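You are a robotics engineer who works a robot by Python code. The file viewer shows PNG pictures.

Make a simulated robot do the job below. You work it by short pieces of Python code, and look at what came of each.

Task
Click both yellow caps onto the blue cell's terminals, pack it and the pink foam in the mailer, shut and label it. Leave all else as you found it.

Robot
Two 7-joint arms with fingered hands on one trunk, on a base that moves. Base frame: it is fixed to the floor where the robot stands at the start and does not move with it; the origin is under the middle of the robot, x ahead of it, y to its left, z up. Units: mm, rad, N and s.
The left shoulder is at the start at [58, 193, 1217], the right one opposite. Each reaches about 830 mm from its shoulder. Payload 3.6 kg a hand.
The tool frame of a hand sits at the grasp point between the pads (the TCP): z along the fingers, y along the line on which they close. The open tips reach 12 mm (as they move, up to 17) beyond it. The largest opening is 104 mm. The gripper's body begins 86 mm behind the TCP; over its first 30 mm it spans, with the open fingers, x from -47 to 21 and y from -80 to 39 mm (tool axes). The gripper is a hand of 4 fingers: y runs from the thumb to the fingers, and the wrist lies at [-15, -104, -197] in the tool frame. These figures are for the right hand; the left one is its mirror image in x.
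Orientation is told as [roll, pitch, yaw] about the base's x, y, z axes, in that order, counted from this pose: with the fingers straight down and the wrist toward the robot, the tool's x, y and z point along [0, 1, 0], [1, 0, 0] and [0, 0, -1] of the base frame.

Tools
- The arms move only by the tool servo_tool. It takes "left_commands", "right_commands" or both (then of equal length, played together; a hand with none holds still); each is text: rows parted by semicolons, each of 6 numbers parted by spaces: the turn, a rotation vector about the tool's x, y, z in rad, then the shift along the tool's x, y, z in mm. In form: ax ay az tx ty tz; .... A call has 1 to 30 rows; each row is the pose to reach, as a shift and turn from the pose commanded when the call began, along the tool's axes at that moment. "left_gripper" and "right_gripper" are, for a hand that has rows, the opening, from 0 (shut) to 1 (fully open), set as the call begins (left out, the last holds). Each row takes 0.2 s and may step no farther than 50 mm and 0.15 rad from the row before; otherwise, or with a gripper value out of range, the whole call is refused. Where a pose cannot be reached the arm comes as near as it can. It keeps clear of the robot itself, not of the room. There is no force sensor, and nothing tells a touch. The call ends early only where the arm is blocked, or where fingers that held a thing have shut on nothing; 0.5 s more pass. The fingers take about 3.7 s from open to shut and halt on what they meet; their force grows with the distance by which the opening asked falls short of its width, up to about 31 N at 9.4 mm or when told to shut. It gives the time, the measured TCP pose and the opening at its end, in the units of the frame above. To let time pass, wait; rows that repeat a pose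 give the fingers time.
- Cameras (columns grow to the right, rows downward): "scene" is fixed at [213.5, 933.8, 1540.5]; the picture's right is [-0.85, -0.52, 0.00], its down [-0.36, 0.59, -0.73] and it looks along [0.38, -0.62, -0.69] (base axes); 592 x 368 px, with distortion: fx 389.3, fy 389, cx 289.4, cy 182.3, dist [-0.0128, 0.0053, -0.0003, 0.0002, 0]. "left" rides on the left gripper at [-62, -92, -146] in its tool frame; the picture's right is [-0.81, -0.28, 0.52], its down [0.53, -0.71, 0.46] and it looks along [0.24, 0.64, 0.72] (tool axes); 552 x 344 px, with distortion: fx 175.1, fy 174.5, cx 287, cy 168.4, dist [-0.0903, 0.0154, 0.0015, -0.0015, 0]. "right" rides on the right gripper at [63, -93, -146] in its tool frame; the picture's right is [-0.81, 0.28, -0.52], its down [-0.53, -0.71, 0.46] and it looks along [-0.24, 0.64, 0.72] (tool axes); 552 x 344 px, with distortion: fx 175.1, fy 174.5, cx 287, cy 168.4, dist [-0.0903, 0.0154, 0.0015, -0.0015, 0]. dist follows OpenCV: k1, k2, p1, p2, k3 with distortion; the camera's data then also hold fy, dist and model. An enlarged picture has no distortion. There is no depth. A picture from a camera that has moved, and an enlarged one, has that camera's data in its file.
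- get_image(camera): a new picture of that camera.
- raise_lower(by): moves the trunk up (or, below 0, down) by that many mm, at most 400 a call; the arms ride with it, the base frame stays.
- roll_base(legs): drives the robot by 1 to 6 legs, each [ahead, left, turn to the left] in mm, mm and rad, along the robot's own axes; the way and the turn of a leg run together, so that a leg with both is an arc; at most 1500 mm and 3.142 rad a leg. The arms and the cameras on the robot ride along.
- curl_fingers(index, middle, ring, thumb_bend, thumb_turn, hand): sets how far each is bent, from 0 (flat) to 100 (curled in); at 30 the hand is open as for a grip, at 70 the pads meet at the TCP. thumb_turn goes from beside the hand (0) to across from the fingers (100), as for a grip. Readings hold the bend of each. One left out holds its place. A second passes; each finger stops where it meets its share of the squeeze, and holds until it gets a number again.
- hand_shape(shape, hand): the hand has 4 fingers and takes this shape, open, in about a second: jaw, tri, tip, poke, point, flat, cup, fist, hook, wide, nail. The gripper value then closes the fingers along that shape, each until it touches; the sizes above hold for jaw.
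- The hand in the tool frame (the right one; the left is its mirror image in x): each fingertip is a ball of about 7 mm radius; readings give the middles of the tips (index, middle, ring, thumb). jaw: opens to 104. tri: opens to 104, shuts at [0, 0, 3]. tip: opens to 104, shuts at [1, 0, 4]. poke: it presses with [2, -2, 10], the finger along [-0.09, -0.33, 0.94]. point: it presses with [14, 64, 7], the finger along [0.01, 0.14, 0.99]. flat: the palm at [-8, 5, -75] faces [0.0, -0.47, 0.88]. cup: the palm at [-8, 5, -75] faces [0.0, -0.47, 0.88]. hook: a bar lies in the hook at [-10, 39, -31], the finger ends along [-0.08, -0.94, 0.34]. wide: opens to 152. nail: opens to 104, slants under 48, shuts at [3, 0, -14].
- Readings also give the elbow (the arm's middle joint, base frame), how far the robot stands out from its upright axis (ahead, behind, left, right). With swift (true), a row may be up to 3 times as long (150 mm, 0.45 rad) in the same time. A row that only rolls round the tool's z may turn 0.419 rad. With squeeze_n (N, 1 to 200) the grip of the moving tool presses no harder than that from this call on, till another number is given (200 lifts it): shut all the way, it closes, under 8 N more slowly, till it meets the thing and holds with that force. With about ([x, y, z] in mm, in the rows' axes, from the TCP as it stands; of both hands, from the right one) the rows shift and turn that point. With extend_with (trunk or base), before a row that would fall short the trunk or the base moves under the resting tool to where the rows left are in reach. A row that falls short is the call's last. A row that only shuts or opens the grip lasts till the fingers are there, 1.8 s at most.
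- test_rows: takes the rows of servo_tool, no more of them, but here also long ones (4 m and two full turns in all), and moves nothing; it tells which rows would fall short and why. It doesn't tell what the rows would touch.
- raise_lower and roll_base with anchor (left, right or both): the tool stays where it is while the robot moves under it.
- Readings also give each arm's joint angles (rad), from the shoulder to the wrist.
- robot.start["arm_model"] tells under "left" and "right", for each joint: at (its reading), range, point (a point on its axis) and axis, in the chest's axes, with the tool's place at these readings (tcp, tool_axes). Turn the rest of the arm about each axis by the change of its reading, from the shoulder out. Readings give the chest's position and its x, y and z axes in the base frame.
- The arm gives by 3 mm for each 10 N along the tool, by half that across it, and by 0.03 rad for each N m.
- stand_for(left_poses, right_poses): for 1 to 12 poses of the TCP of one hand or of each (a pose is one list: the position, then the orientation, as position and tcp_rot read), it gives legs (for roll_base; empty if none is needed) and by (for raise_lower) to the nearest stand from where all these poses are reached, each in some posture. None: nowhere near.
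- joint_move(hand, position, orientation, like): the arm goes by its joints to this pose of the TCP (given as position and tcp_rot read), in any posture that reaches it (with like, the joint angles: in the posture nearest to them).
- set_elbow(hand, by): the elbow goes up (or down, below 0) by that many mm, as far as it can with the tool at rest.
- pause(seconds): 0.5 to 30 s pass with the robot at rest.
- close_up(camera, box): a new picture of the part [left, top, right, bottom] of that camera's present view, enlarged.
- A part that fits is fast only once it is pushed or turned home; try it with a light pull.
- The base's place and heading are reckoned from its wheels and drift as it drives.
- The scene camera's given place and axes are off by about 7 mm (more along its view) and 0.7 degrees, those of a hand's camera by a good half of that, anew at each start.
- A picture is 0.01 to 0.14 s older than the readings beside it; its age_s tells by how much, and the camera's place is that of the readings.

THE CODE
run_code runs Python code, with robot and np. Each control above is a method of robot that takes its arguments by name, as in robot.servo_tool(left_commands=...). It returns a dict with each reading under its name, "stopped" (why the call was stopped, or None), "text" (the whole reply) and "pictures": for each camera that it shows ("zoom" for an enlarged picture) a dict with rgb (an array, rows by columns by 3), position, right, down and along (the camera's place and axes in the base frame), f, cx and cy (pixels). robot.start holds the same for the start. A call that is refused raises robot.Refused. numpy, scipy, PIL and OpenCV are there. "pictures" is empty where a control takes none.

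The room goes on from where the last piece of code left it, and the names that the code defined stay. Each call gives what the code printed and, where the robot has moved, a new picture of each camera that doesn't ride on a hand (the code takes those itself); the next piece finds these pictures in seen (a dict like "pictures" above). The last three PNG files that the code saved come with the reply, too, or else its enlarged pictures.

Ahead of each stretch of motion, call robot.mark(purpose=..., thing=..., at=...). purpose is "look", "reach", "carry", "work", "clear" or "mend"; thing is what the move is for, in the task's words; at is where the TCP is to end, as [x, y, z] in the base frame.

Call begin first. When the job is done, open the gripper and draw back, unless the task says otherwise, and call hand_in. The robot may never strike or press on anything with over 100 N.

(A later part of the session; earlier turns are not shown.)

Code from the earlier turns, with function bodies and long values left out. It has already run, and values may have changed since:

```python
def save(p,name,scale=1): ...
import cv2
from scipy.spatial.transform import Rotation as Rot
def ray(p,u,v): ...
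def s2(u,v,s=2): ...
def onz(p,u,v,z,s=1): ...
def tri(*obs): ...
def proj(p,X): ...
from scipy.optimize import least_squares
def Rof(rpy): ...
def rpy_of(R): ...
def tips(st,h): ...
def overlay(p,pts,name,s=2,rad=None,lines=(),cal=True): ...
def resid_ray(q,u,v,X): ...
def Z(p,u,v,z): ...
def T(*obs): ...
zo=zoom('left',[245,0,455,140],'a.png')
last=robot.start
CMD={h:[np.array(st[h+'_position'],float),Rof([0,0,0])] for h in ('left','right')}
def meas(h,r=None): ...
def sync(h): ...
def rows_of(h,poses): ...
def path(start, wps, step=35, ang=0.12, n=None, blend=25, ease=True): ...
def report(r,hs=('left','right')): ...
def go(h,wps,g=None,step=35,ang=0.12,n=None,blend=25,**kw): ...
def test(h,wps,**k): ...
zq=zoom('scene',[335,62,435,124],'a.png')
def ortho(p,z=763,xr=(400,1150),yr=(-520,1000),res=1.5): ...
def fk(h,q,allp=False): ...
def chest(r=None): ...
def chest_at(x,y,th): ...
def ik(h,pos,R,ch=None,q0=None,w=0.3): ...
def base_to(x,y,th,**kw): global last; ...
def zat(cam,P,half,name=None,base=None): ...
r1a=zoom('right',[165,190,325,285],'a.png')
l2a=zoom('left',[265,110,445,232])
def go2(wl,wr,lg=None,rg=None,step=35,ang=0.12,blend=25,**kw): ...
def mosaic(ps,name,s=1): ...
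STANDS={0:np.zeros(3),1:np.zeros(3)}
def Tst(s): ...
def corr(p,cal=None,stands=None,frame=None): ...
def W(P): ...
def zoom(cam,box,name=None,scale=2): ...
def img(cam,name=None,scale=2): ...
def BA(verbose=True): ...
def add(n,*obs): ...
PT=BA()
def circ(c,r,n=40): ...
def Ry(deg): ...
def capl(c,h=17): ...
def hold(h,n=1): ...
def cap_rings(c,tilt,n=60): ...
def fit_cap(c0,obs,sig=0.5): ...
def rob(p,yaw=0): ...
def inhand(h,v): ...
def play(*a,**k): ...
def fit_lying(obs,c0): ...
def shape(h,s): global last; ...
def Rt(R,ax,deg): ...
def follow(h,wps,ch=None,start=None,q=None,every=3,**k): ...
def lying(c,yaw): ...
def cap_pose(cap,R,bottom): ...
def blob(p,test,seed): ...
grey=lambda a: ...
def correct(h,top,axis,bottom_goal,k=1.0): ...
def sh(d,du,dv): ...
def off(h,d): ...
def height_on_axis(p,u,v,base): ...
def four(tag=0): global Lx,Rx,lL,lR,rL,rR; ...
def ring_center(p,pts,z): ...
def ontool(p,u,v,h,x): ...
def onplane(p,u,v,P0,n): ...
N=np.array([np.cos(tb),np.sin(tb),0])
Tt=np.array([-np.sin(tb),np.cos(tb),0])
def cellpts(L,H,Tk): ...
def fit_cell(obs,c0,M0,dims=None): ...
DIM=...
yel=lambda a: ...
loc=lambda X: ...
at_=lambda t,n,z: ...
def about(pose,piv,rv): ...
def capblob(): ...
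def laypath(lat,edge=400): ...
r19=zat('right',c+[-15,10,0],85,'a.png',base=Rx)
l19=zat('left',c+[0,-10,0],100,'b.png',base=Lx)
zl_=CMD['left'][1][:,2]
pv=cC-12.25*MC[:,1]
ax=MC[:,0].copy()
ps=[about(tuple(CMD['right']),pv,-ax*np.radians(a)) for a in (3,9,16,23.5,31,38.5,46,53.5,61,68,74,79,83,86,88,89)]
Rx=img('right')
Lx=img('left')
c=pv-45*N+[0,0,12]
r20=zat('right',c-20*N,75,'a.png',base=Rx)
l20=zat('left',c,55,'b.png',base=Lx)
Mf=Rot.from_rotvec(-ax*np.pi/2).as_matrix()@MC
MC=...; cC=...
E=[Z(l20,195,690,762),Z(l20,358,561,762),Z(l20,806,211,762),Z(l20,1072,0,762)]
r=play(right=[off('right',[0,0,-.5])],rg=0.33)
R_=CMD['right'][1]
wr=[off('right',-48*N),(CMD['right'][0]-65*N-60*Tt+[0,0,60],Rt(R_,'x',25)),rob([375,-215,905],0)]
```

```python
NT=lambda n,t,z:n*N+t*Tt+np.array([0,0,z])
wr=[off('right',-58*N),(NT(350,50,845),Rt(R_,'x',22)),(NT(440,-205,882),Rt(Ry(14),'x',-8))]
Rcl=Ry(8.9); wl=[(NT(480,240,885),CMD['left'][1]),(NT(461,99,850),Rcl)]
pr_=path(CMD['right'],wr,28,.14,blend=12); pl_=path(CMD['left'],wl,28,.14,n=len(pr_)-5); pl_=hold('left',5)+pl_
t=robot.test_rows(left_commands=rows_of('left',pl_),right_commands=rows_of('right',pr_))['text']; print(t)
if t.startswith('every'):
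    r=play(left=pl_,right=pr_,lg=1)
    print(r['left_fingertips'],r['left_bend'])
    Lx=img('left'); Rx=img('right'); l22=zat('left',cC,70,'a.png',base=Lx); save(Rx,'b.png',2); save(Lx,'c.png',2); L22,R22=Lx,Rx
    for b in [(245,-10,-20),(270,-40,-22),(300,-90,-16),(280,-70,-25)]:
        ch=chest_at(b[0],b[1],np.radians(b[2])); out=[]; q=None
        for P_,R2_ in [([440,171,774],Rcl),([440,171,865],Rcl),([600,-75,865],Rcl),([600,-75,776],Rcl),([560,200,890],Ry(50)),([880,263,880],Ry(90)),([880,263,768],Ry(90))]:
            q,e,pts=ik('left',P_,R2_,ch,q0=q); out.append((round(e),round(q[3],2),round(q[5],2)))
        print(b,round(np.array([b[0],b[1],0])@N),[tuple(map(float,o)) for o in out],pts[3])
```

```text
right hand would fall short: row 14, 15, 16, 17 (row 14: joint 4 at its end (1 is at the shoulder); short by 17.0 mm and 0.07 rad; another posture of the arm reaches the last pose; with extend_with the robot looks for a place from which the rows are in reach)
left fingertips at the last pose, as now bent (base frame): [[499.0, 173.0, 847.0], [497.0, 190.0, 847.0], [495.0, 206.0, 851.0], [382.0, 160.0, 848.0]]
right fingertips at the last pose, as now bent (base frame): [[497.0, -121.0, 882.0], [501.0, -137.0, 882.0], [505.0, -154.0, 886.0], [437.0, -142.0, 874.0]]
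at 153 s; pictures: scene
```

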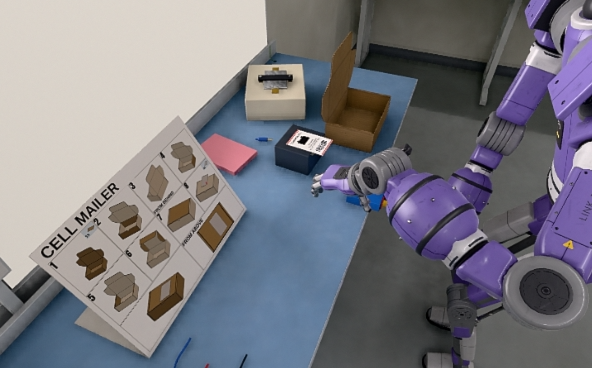

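```python
wr=[off('right',-58*N),(NT(350,50,845),Rt(R_,'x',22)),(NT(460,-280,872),Rt(Ry(22),'x',-6))]
pr_=path(CMD['right'],wr,30,.14,blend=12); pl_=path(CMD['left'],wl,28,.14,n=len(pr_)-6); pl_=hold('left',6)+pl_
t=robot.test_rows(left_commands=rows_of('left',pl_),right_commands=rows_of('right',pr_))['text']; print(t)
if t.startswith('every'):
    r=play(left=pl_,right=pr_,lg=1)
    print(r['left_fingertips'],r['left_bend'])
    Lx=img('left'); Rx=img('right'); l22=zat('left',cC,70,'a.png',base=Lx); save(Rx,'b.png',2); save(Lx,'c.png',2); L22,R22=Lx,Rx
for b in [(245,-10,-20),(270,-40,-22),(300,-90,-16),(280,-70,-25)]:
        ch=chest_at(b[0],b[1],np.radians(b[2])); out=[]; q=None
        for P_,R2_ in [([440,171,774],Rcl),([440,171,865],Rcl),([600,-75,865],Rcl),([600,-75,776],Rcl),([560,200,890],Ry(50)),([880,263,880],Ry(90)),([880,263,768],Ry(90))]:
            q,e,pts=ik('left',P_,R2_,ch,q0=q); out.append((round(e),round(q[3],2),round(q[5],2)))
        print(b,round(np.array([b[0],b[1],0])@N),[tuple(map(float,o)) for o in out],pts[3])
```

```text
every row is in reach
left fingertips at the last pose, as now bent (base frame): [[499.0, 173.0, 847.0], [497.0, 190.0, 847.0], [495.0, 206.0, 851.0], [382.0, 160.0, 848.0]]
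right fingertips at the last pose, as now bent (base frame): [[526.0, -187.0, 871.0], [533.0, -203.0, 871.0], [539.0, -219.0, 875.0], [468.0, -218.0, 865.0]]
t 159.2 stopped: None
left [440.3 168.2 849.2] [-0.001, -0.005, 0.156] err [ 0.2 -0.9 -0.8] rot err [-0.0, -0.005, 0.001] gap 96.0 jaw
right [ 500.  -204.8  872.5] [-0.001, -0.109, 0.385] err [2.2 0.7 0.5] rot err [0.001, -0.004, 0.001] gap 49.7 wide
[[-6.1, 57.5, 2.5], [10.8, 59.0, 4.4], [28.1, 59.9, -0.3], [0.9, -59.3, 2.0]] [31.0, 30.0, 30.0, 34.0, 97.0]
(245, -10, -20) 241 [(0.0, 2.49, -1.61), (62.0, 2.51, -1.02), (0.0, 2.28, -1.73), (0.0, 2.07, -1.47), (53.0, 2.51, -1.67), (0.0, 1.27, -1.74), (0.0, 0.96, -1.49)] [578.6 122.9 989.2]
(270, -40, -22) 261 [(0.0, 2.45, -1.62), (48.0, 2.51, -1.45), (0.0, 2.42, -2.0), (0.0, 2.19, -1.7), (75.0, 2.51, -1.62), (0.0, 1.43, -1.75), (0.0, 1.16, -1.5)] [582.5  95.1 966.2]
(300, -90, -16) 282 [(0.0, 2.4, -1.51), (34.0, 2.51, -1.59), (5.0, 2.51, -1.85), (0.0, 2.29, -1.55), (80.0, 2.51, -1.68), (0.0, 1.48, -1.65), (0.0, 1.21, -1.41)] [594.8  54.5 966.1]
(280, -70, -25) 266 [(0.0, 2.4, -1.63), (32.0, 2.51, -1.64), (6.0, 2.51, -1.83), (0.0, 2.29, -1.53), (83.0, 2.51, -1.68), (0.0, 1.5, -1.65), (0.0, 1.24, -1.41)] [595.5  52.8 963.1]
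at 160 s; pictures: scene, a.png, b.png, c.png
```

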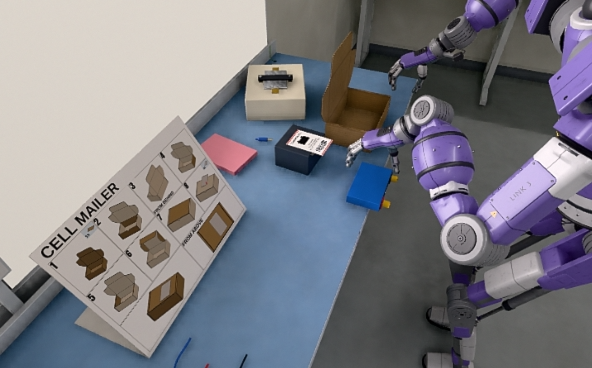

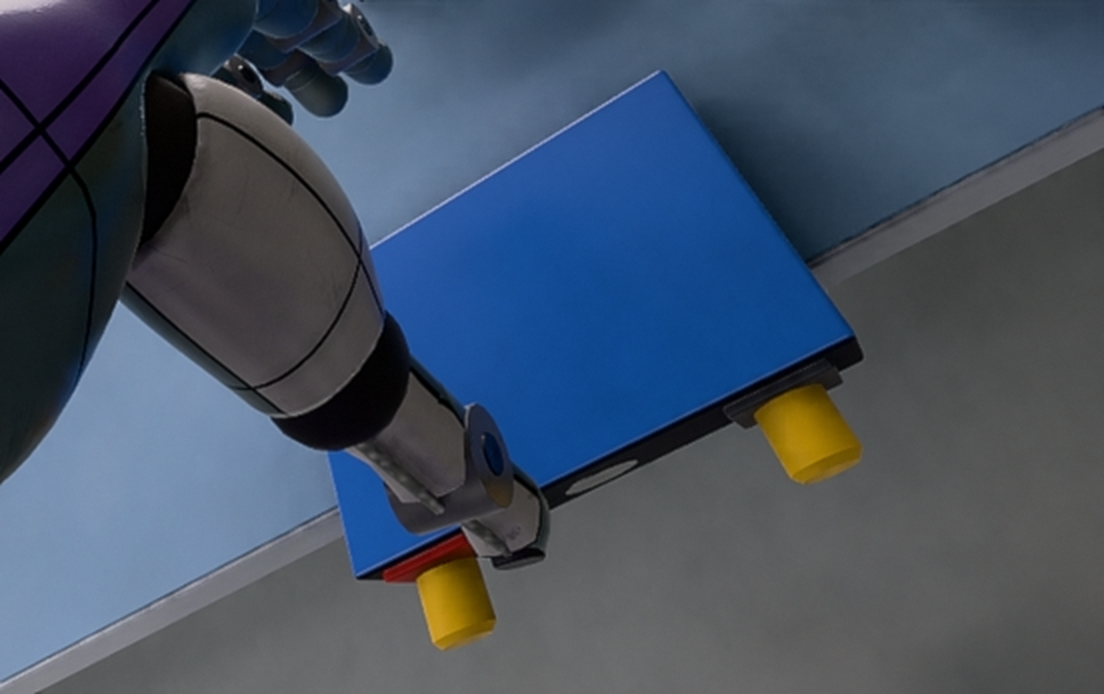

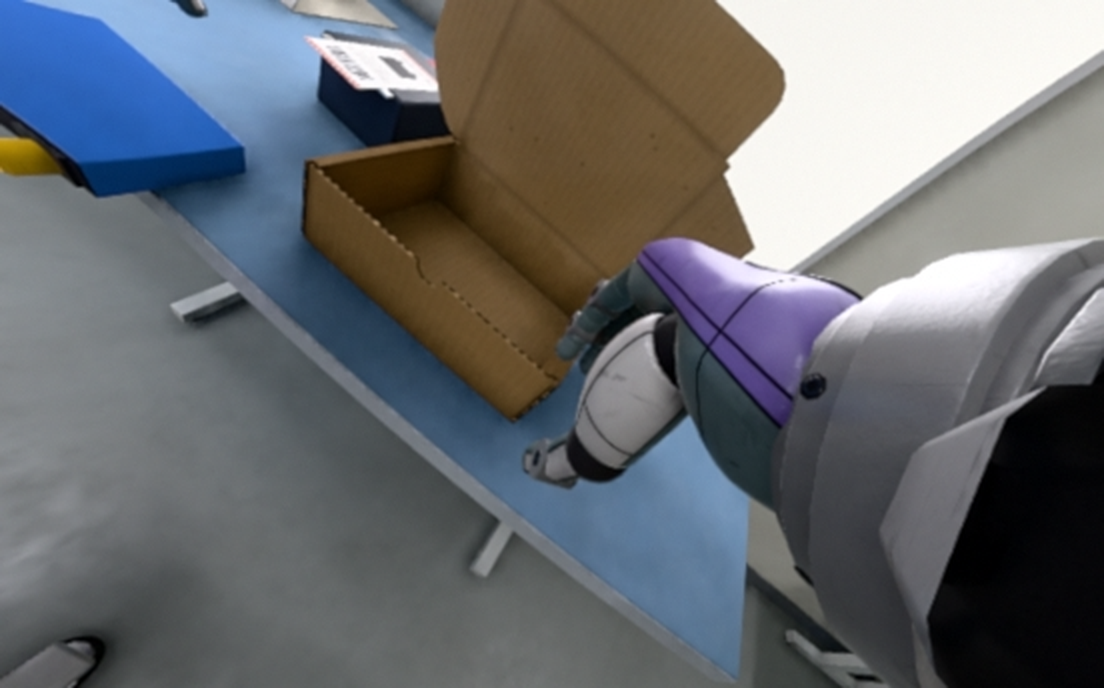

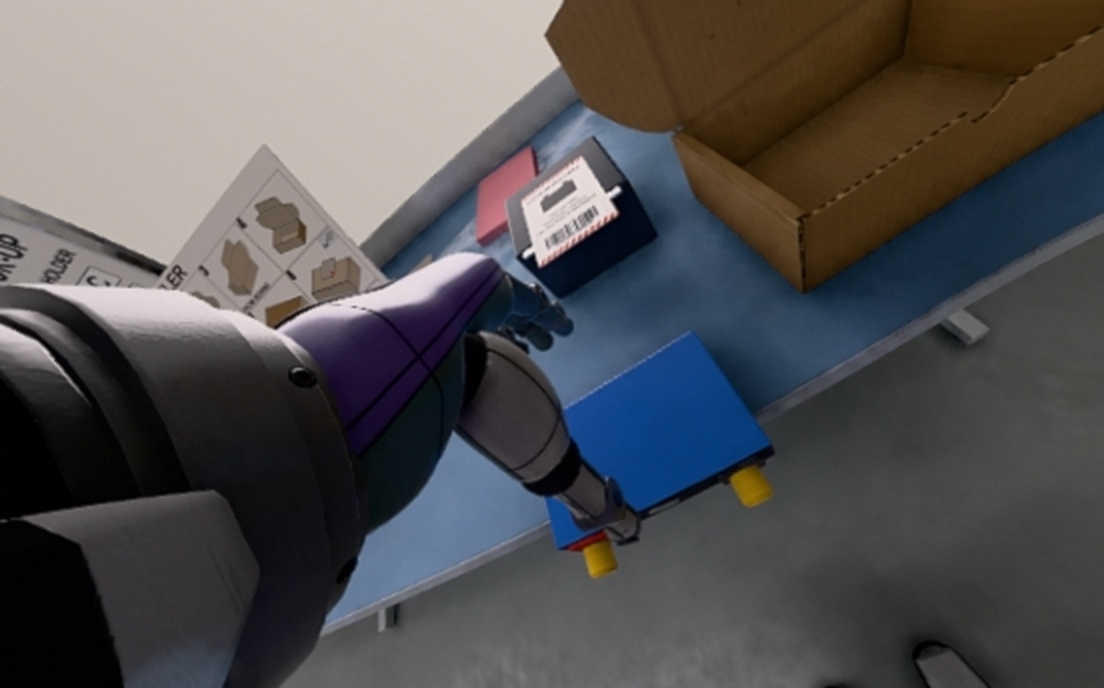

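```python
robot.mark(purpose='reach',thing='blue cell',at=[440,170,776])
r=base_to(55,20,np.radians(-4),anchor='left')
STANDS[4]=np.zeros(3); CUR=4
r=shape('left','wide')
Lx=img('left'); Rx=img('right'); l23=zat('left',cC,70,'a.png',base=Lx); l23b=zat('left',[580,60,820],70,'b.png',base=Lx); r23=zat('right',[540,-20,810],75,'c.png',base=Rx)
```

```text
[np.float64(6.159496998415988), np.float64(-35.289551665450894), np.float64(-0.30981317007977316)] [50.6, 22.8, -0.071]
t 163.3 stopped: None
left [440.4 167.7 850.7] [0.002, -0.002, 0.147] err [0. 0. 0.] rot err [0.0, 0.0, 0.0] gap 96.0 jaw
right [ 404.3 -367.   871.2] [-0.001, -0.108, 0.071] err [0. 0. 0.] rot err [0.0, 0.0, 0.0] gap 49.7 wide
[[-6.4, 81.9, -14.6], [11.5, 82.7, -12.2], [27.1, 79.6, -12.8], [0.3, -82.9, -14.4]] [15.0, 16.0, 16.0, 0.0, 100.0] 150.3
at 164 s; pictures: scene, a.png, b.png, c.png
```

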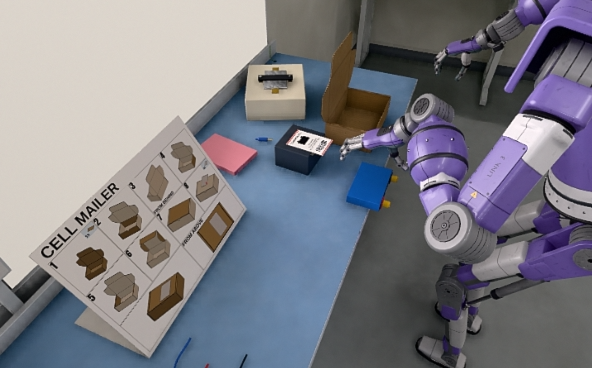

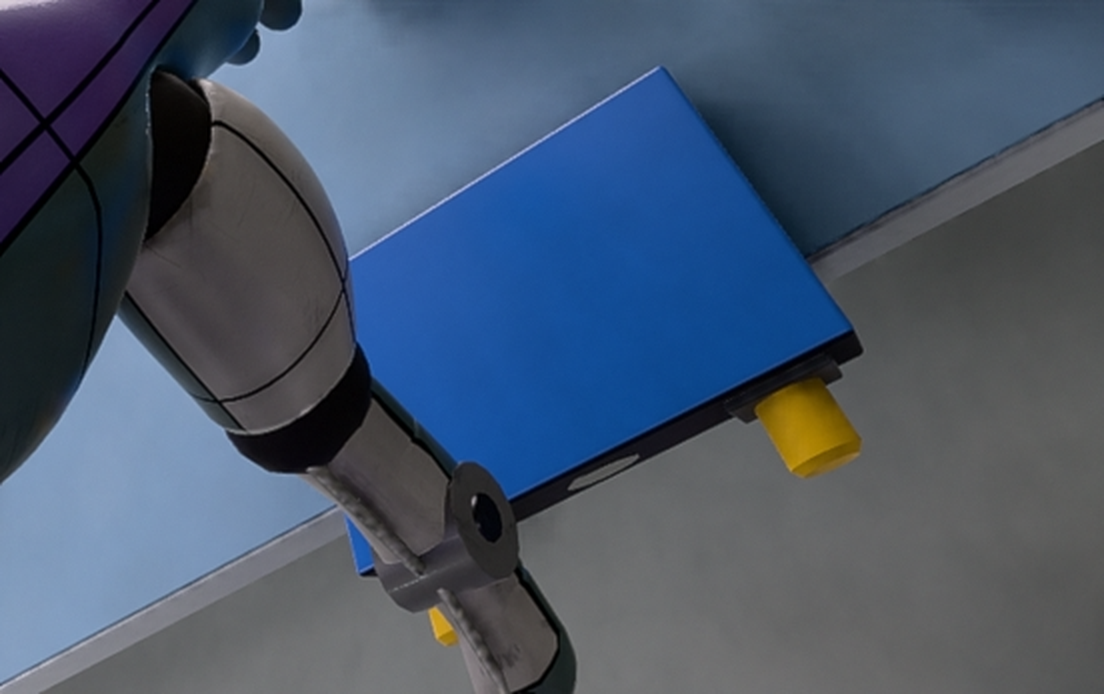

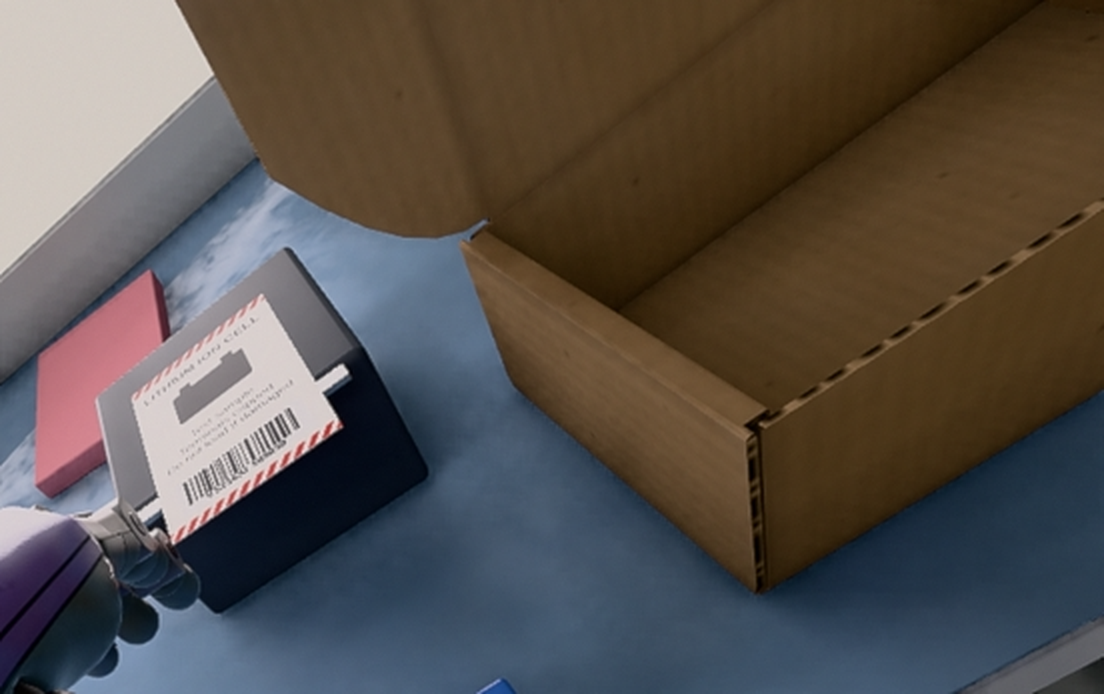

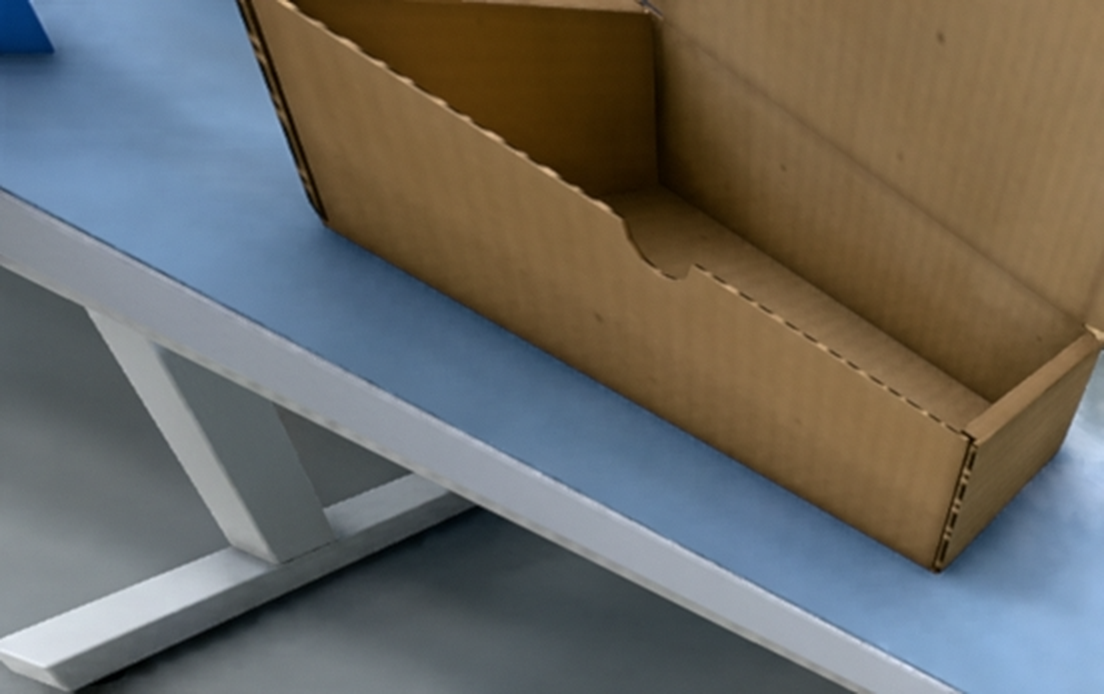

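```python
def register(obs):
    def f(s):
        sd=dict(STANDS); sd[CUR]=s; r=[]
        for n,p,u,v in obs: r+=resid_ray(corr(p,stands=sd,frame=0),u,v,PT[n])
        return np.array(r+list(s/[100,100,.1]))
    s=least_squares(f,np.zeros(3),x_scale=[1,1,.01]); STANDS[CUR]=s.x; print('stand',s.x.round(4).tolist(),'res',np.hypot(*s.fun[:-3].reshape(-1,2).T).round(1))
register([('LabFR',l23b,345,425),('LabBR',l23b,263,294),('LabFL',l23b,172,545),('LabBL',l23b,131,390),('DispFRb',l23b,429,477),('BLt',l23b,461,243),('FLt',l23b,746,444),('FLb',l23b,756,595),('FLb',r23,316,215),('FRb',r23,943,571),('FRt',r23,977,445)])
cC,MC,_=fit_cell([(l23,{'bbr':(662,64),'tbr':(855,331),'tfr':(864,353),'tbl':(356,574),'capr':(829,463)})],cC,MC,DIM)
cC=cC+(cC-corr(l23)['position'])*(774.5-cC[2])/(cC-corr(l23)['position'])[2]; print(cC,MC.round(3).tolist())
def boxframe():
    global BO,BU,BV
    FL,FR,BL,BR=[W(PT[k]) for k in ('FLt','FRt','BLt','BRt')]
    BV=(FL+BL-FR-BR); BV[2]=0; BV/=np.linalg.norm(BV); BU=np.array([BV[1],-BV[0],0]); BO=(BL+BR)/2; BO[2]=0
boxframe()
B=lambda u,v,z:BO+u*BU+v*BV+np.array([0,0,z])
ib=lambda X:np.array([(X-BO)@BU,(X-BO)@BV,X[2]])
print(BO,np.degrees(np.arctan2(BU[1],BU[0])))
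for k in ('FLt','FRt','BLt','BRt','wingR','dot1'): print(k,ib(W(PT[k])))
print('inner BL floor',ib(T((r23,660,186),(l2a,0,0))[0]) if False else ib(Z(r23,660,186,765)),ib(Z(zo,834,432,765)),ib(Z(zq,138,520,765)),ib(Z(l23b,800,180,765)))
print('front wall top',ib(Z(l23b,900,340,833)),ib(Z(l23b,897,333,833)),'side wall inner',ib(Z(l23b,768,408,834)),ib(Z(l23b,486,229,834)),ib(Z(r1a,200,119,834)))
```

```text
stand [-6.7661, -5.0277, -0.0123] res [0.8 0.6 0.4 2.4 1.  0.3 0.5 0.6 2.3 2.6 0.6]
centre [440.9 168.9 776.6] rot [ 0.8  0.8 -0. ] dims [146.  91.  26.] rms 0.62
[441.7 169.6 774.5] [[-0.154, 0.014, -0.988], [0.988, -0.012, -0.154], [0.014, 1.0, 0.012]]
[666.8 -62.9   0. ] 8.923168038209
FLt [-150.2  114.   833.5]
FRt [-149.6 -114.5  834.4]
BLt [  0.3 113.9 833.7]
BRt [  -0.3 -113.9  834.4]
wingR [  -0.9 -164.1  949.8]
dot1 [ -1.5 -10.2 900.7]
inner BL floor [ -4.8 105.3 765. ] [  -4.7 -105.9  765. ] [  -3.9 -109.1  765. ] [ -4.9 -12.7 765. ]
front wall top [-149.3   75.5  833. ] [-147.1   74.4  833. ] side wall inner [-145.6  104.6  834. ] [ -3.9 105.2 834. ] [-145.5 -106.8  834. ]
at 164 s; pictures: none, as the robot has not moved
```

```python
Rcl=Rt(Ry(8.9),'x',-3); pg=np.array([441.0,169.2,776.0])-3.5*Tt
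r=go('left',[(pg+[0,0,35],Rcl)],g=0.74,step=12)
print(r['left_fingertips'],[(MC.T@(x-cC)) for x in tips(r,'left')])
r=go('left',[(pg,Rcl)],step=12)
print([(MC.T@(x-cC)) for x in tips(r,'left')])
assert np.linalg.norm(meas('left')[0]-pg)<3.5
r=play(left=hold('left',2),lg=0.49,squeeze_n=200); print(r['left_fingertips'],r['left_bend'])
Lx=img('left'); l24=zat('left',cC,95,'a.png',base=Lx); s24=zat('scene',cC+[0,0,15],30,'b.png')
```

```text
t 165.9 stopped: None
left [439.8 166.2 811.5] [-0.002, -0.052, 0.154] err [-1.7  0.5  0.5] rot err [-0.002, 0.0, -0.001] gap 111.2 wide
[[-6.5, 63.2, 1.8], [10.7, 63.9, 2.1], [27.0, 64.3, -1.6], [-0.1, -63.6, -1.4]] [array([ -9. ,  39.4, -60.4]), array([  8.2,  38.9, -61.1]), array([ 24.5,  42.3, -61.3]), array([-2.6, 34.3, 66.4])]
t 167.1 stopped: None
left [443.1 166.5 776.4] [-0.002, -0.052, 0.154] err [1.6 0.8 0.4] rot err [-0.002, 0.0, -0.001] gap 113.1 wide
[array([ -9.1,   5.9, -63.6]), array([  8.1,   4. , -64.1]), array([ 23.8,   7.3, -65. ]), array([-3.3, -0.7, 62.6])]
t 168.7 stopped: None
left [442.4 165.9 776.4] [-0.002, -0.05, 0.151] err [0.9 0.2 0.4] rot err [-0.002, 0.002, -0.004] gap 85.9 wide
[[-6.2, 46.9, 3.8], [11.6, 48.4, 3.7], [26.6, 47.8, 0.1], [-0.4, -52.3, 3.6]] [39.0, 39.0, 39.0, 34.0, 98.0]
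at 169 s; pictures: scene, a.png, b.png
```

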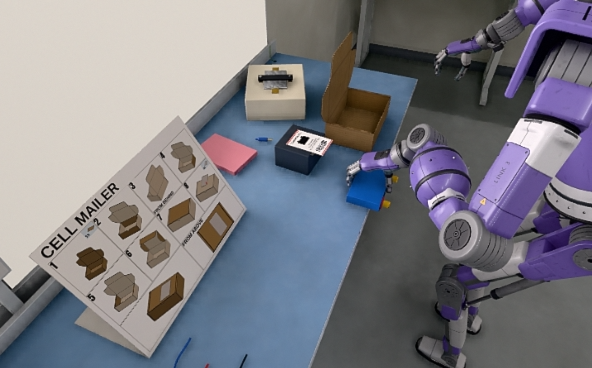

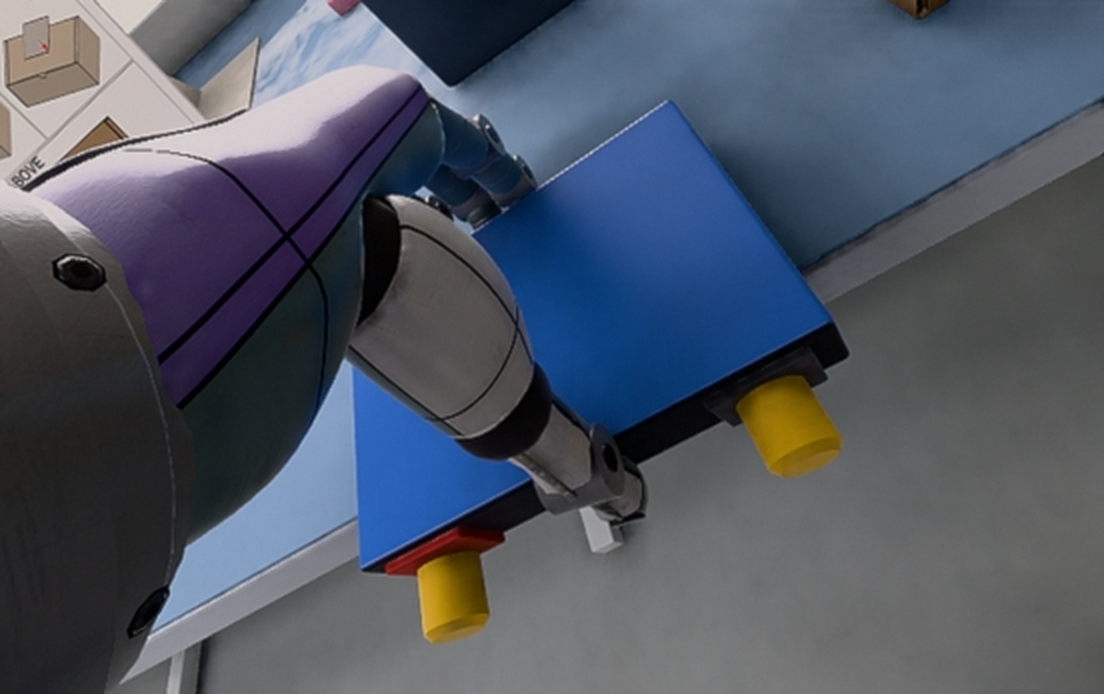

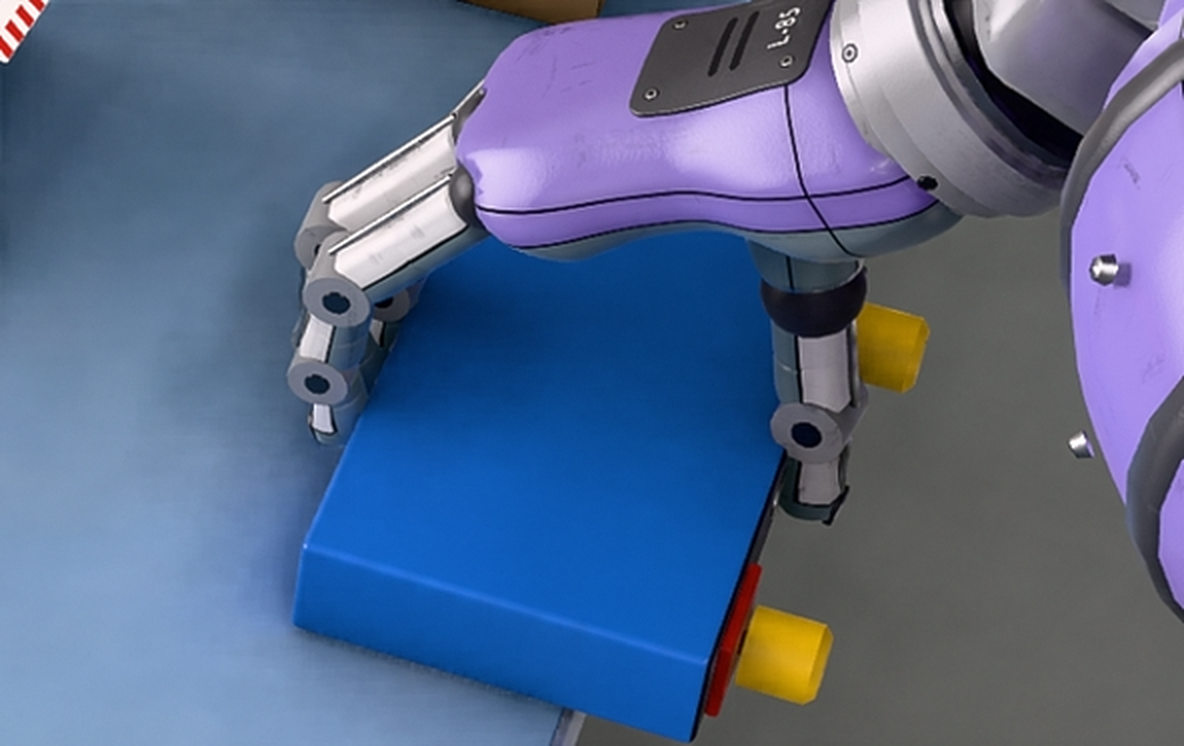

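```python
def capsL():
    p=zoom('left',[230,90,470,290]); a=p['rgb'].astype(int); out=[]
    for m_ in (((a[...,0]>80)&(a[...,1]>55)&(a[...,2]<35)&(a[...,0]-a[...,2]>75)),((a[...,2]>70)&(a[...,2]>2.3*a[...,0]+20))):
        n,lab,stats,cen=cv2.connectedComponentsWithStats(m_.astype(np.uint8)); ks=1+np.argsort(-stats[1:,4])[:2]; out.append([stats[k,:4].tolist() for k in ks])
    return out,p
print(capsL()[0])
robot.mark(purpose='carry',thing='blue cell',at=[float(x) for x in B(-73,-3,779)])
r=play(left=[off('left',d) for d in ([0,0,3],3*N+[0,0,7],15*N+[0,0,9],32*N-8*Tt+[0,0,9],45*N-14*Tt+[0,0,9])]); print(r['left_fingertips'])
print(capsL()[0])
last=robot.pause(seconds=1.5); print(last['left_fingertips'])
o,p=capsL(); print(o); l25=p; save(p,'a.png',2); s25=zat('scene',inhand('left',[0,0,-10]),30,'b.png')
```

```text
[[[256, 220, 46, 43], [103, 302, 33, 38]], [[131, 88, 168, 155], [74, 214, 82, 92]]]
t 170.1 stopped: None
left [489.  158.8 785.8] [-0.002, -0.052, 0.155] err [ 0.8 -0.1  0.8] rot err [-0.002, 0.0, -0.0] gap 93.5 wide
[[-6.2, 46.9, 3.8], [10.5, 46.8, 3.8], [26.6, 47.8, 0.1], [-1.1, -52.4, 2.8]]
[[[258, 217, 46, 44], [108, 303, 31, 39]], [[132, 87, 168, 156], [75, 215, 83, 93]]]
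[[-6.2, 46.9, 3.8], [10.6, 48.1, 4.5], [28.4, 47.9, 0.4], [0.1, -52.2, 2.7]]
[[[255, 219, 47, 44], [108, 302, 30, 38]], [[131, 88, 167, 157], [75, 216, 81, 91]]]
at 172 s; pictures: scene, a.png, b.png
```

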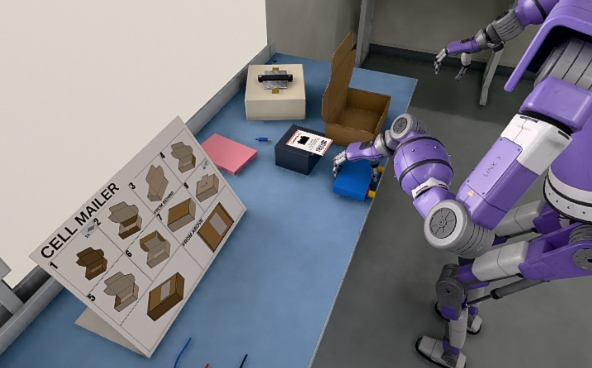

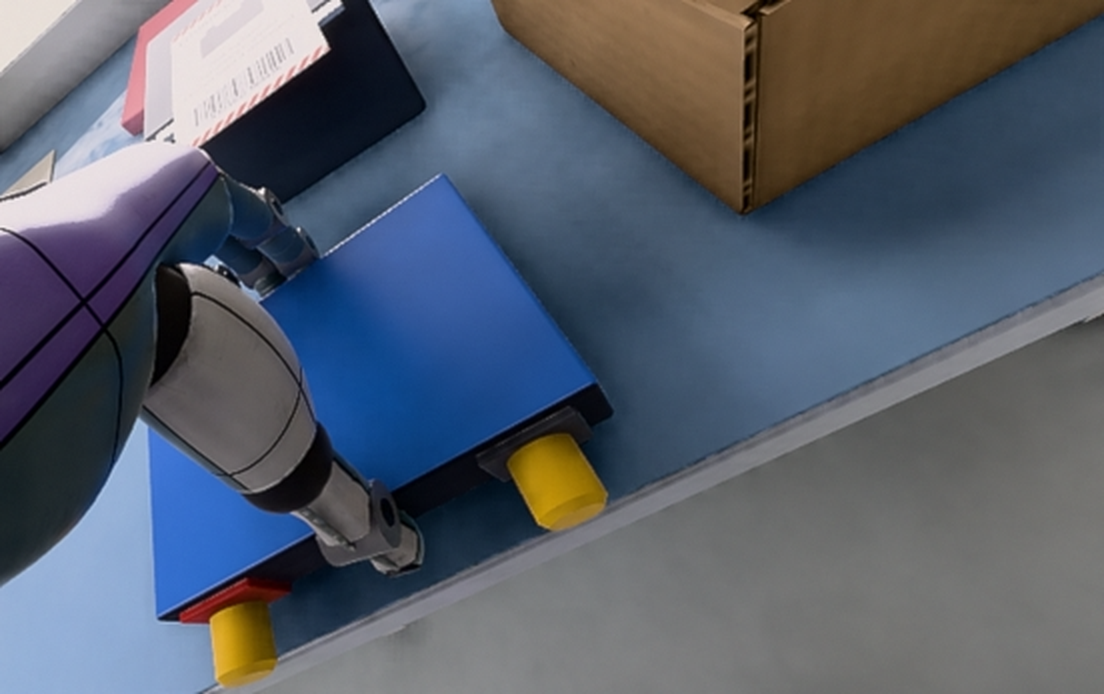

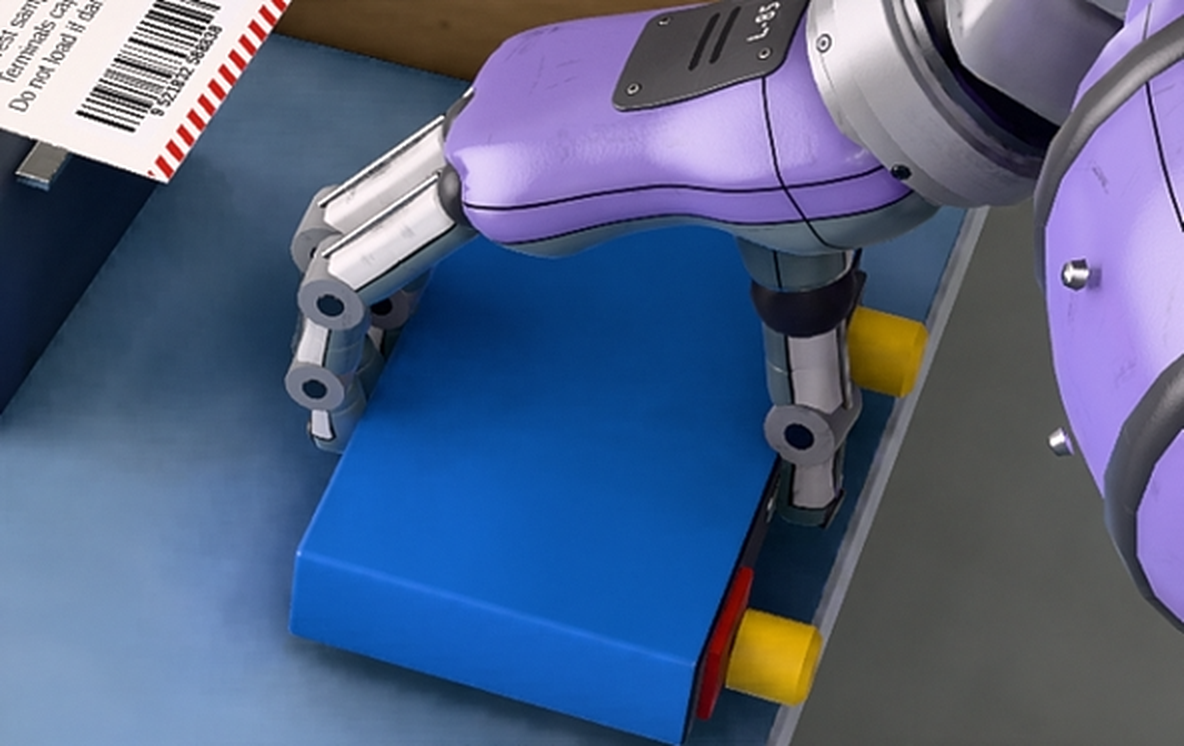

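```python
cC,MC,_=fit_cell([(l25,{'bbr':(443,172),'tbr':(598,380),'tfr':(615,414),'tbl':(157,620),'capr':(573,510)}),(s25,{'bbl':(296,548),'bfl':(289,633),'tbl':(700,665),'capl':(812,661)})],inhand('left',[3,-2,2]),MC,DIM)
print(MC.round(3).tolist(),ib(cC)-ib(meas('left')[0]))
print('PIP',ontool(s25,291,240,'left',12),'DIP',ontool(s25,297,318,'left',12),'thumb MCP',ontool(s25,855,300,'left',0),'base',ontool(s25,858,245,'left',0))
dc=ib(cC)-ib(CMD['left'][0]); yawc=np.degrees(np.arctan2(-MC[1,2],-MC[0,2])); print(yawc)
Rb_=Rot.from_euler('z',np.radians(8.9-yawc)).as_matrix()@Rcl
r=go('left',[off('left',[0,0,80]),(B(-135,170,870),Rb_),(B(-85,40,870),Rb_),(B(-74,-dc[1],866),Rb_)],step=26,blend=18)
o,p=capsL(); print(o)
Lx=img('left'); l26=zat('left',B(-75,0,830),120,'a.png',base=Lx); s26=zat('scene',B(-75,0,850),40,'b.png'); r26=zat('right',B(-75,0,850),70,'c.png')
```

```text
centre [486.6 163.9 784.2] rot [-1.3 -0.9  0.8] dims [146.  91.  26.] rms 1.08
[[-0.168, -0.001, -0.986], [0.986, 0.011, -0.168], [-0.011, 1.0, 0.001]] [-1.2  5.1 -1.6]
PIP [ 12.   71.  -33.8] DIP [ 12.   66.9 -11.4] thumb MCP [ -0.  -52.1 -54.4] base [  0.  -49.7 -69.6]
9.695977167965852
t 175.2 stopped: None
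left [594.9 -79.9 865.2] [0.002, -0.052, 0.144] err [ 0.4 -0.4 -0.8] rot err [0.002, 0.001, 0.003] gap 93.4 wide
[[[256, 217, 49, 48], [108, 303, 32, 39]], [[131, 87, 168, 154], [76, 216, 81, 91]]]
at 175 s; pictures: scene, a.png, b.png, c.png
```

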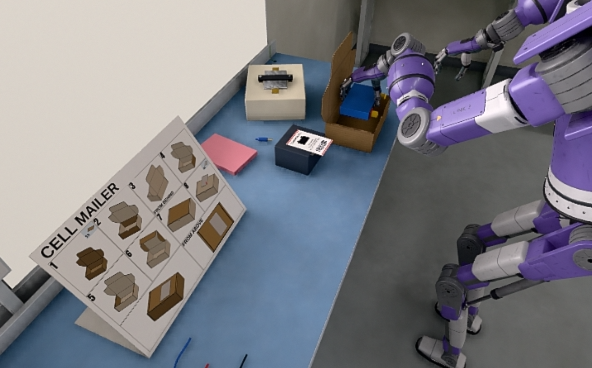

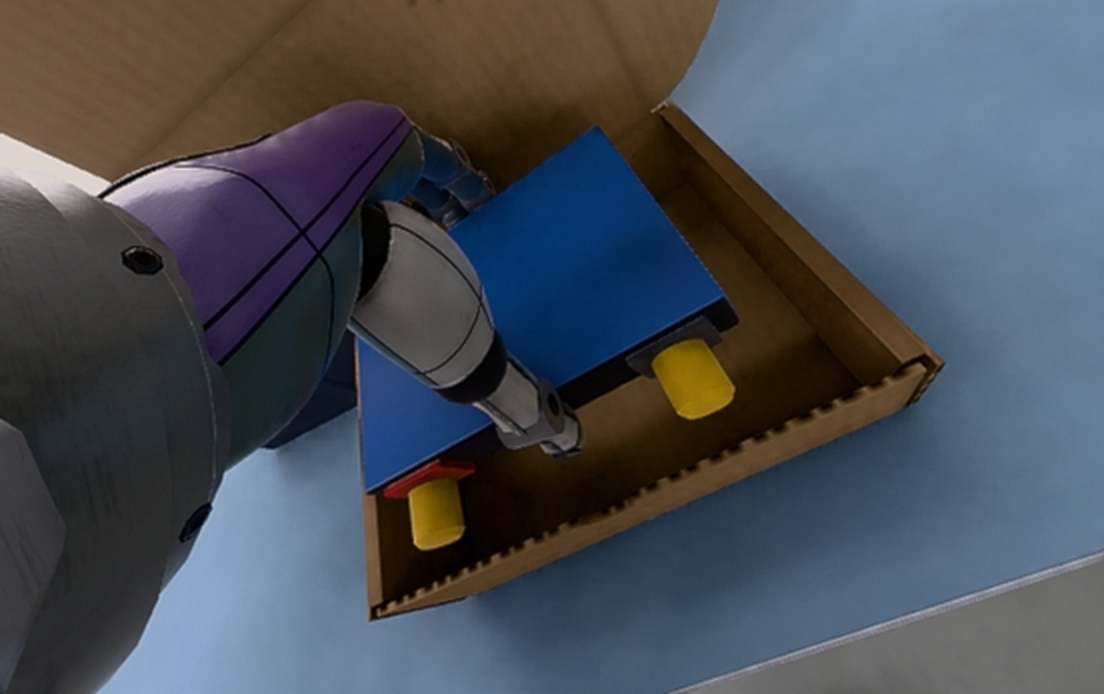

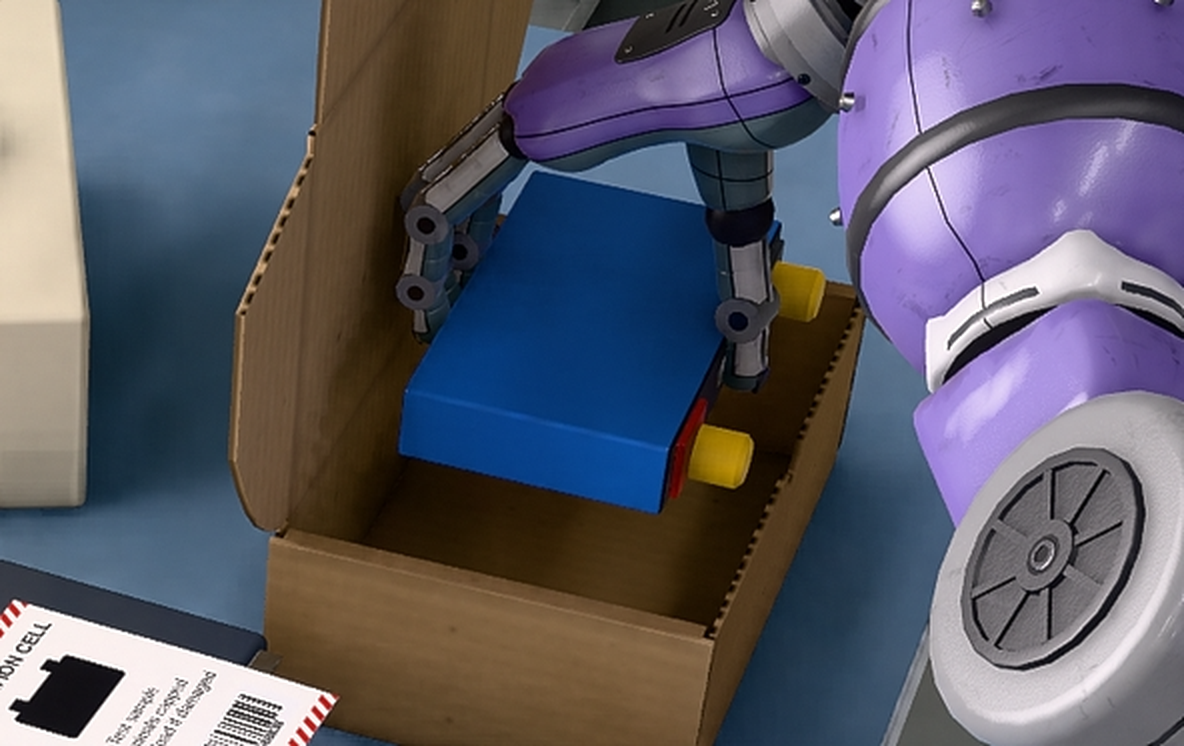

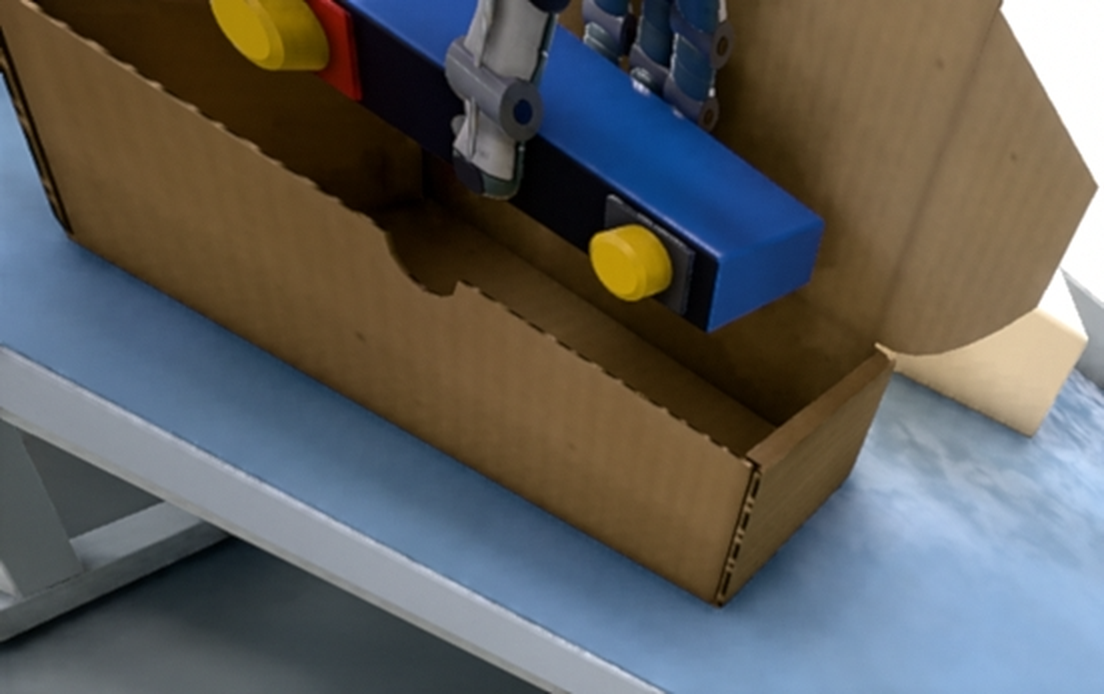

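```python
p0=CMD['left'][0]-1.0*BU
r=play(left=[(np.array([p0[0],p0[1],z]),Rb_) for z in (858,845,830,815,801,790,783,780,779)])
print(capsL()[0])
assert meas('left')[0][2]<783
robot.mark(purpose='clear',thing='blue cell',at=[float(x) for x in B(-77,-5,780)])
r=play(left=[off('left',-2.5*BU+[0,0,.5])]*2,lg=0.63); print(r['left_fingertips'],[ib(x) for x in tips(r,'left')])
Lx=img('left'); l27=zat('left',B(-75,0,800),125,'a.png',base=Lx); s27=zat('scene',B(-75,0,820),36,'b.png')
```

```text
t 177.5 stopped: None
left [595.1 -79.7 779.2] [0.002, -0.052, 0.144] err [ 1.6 -0.   0.2] rot err [0.002, 0.001, 0.003] gap 93.7 wide
[[[269, 231, 10, 12], [107, 307, 7, 11]], [[131, 89, 166, 146], [74, 215, 81, 91]]]
t 178.4 stopped: None
left [593.2 -79.4 779. ] [0.0, -0.052, 0.143] err [ 2.1  0.7 -0.5] rot err [-0.0, 0.0, 0.002] gap 86.7 wide
[[-5.8, 49.8, 3.9], [11.0, 48.8, 4.0], [27.3, 48.5, -0.1], [-1.1, -56.1, 2.4]] [array([-25.4, -11.3, 777.7]), array([-26.2,   5.5, 777.5]), array([-26.5,  21.8, 781.6]), array([-131.2,   -5.3,  773.7])]
at 180 s; pictures: scene, a.png, b.png
```

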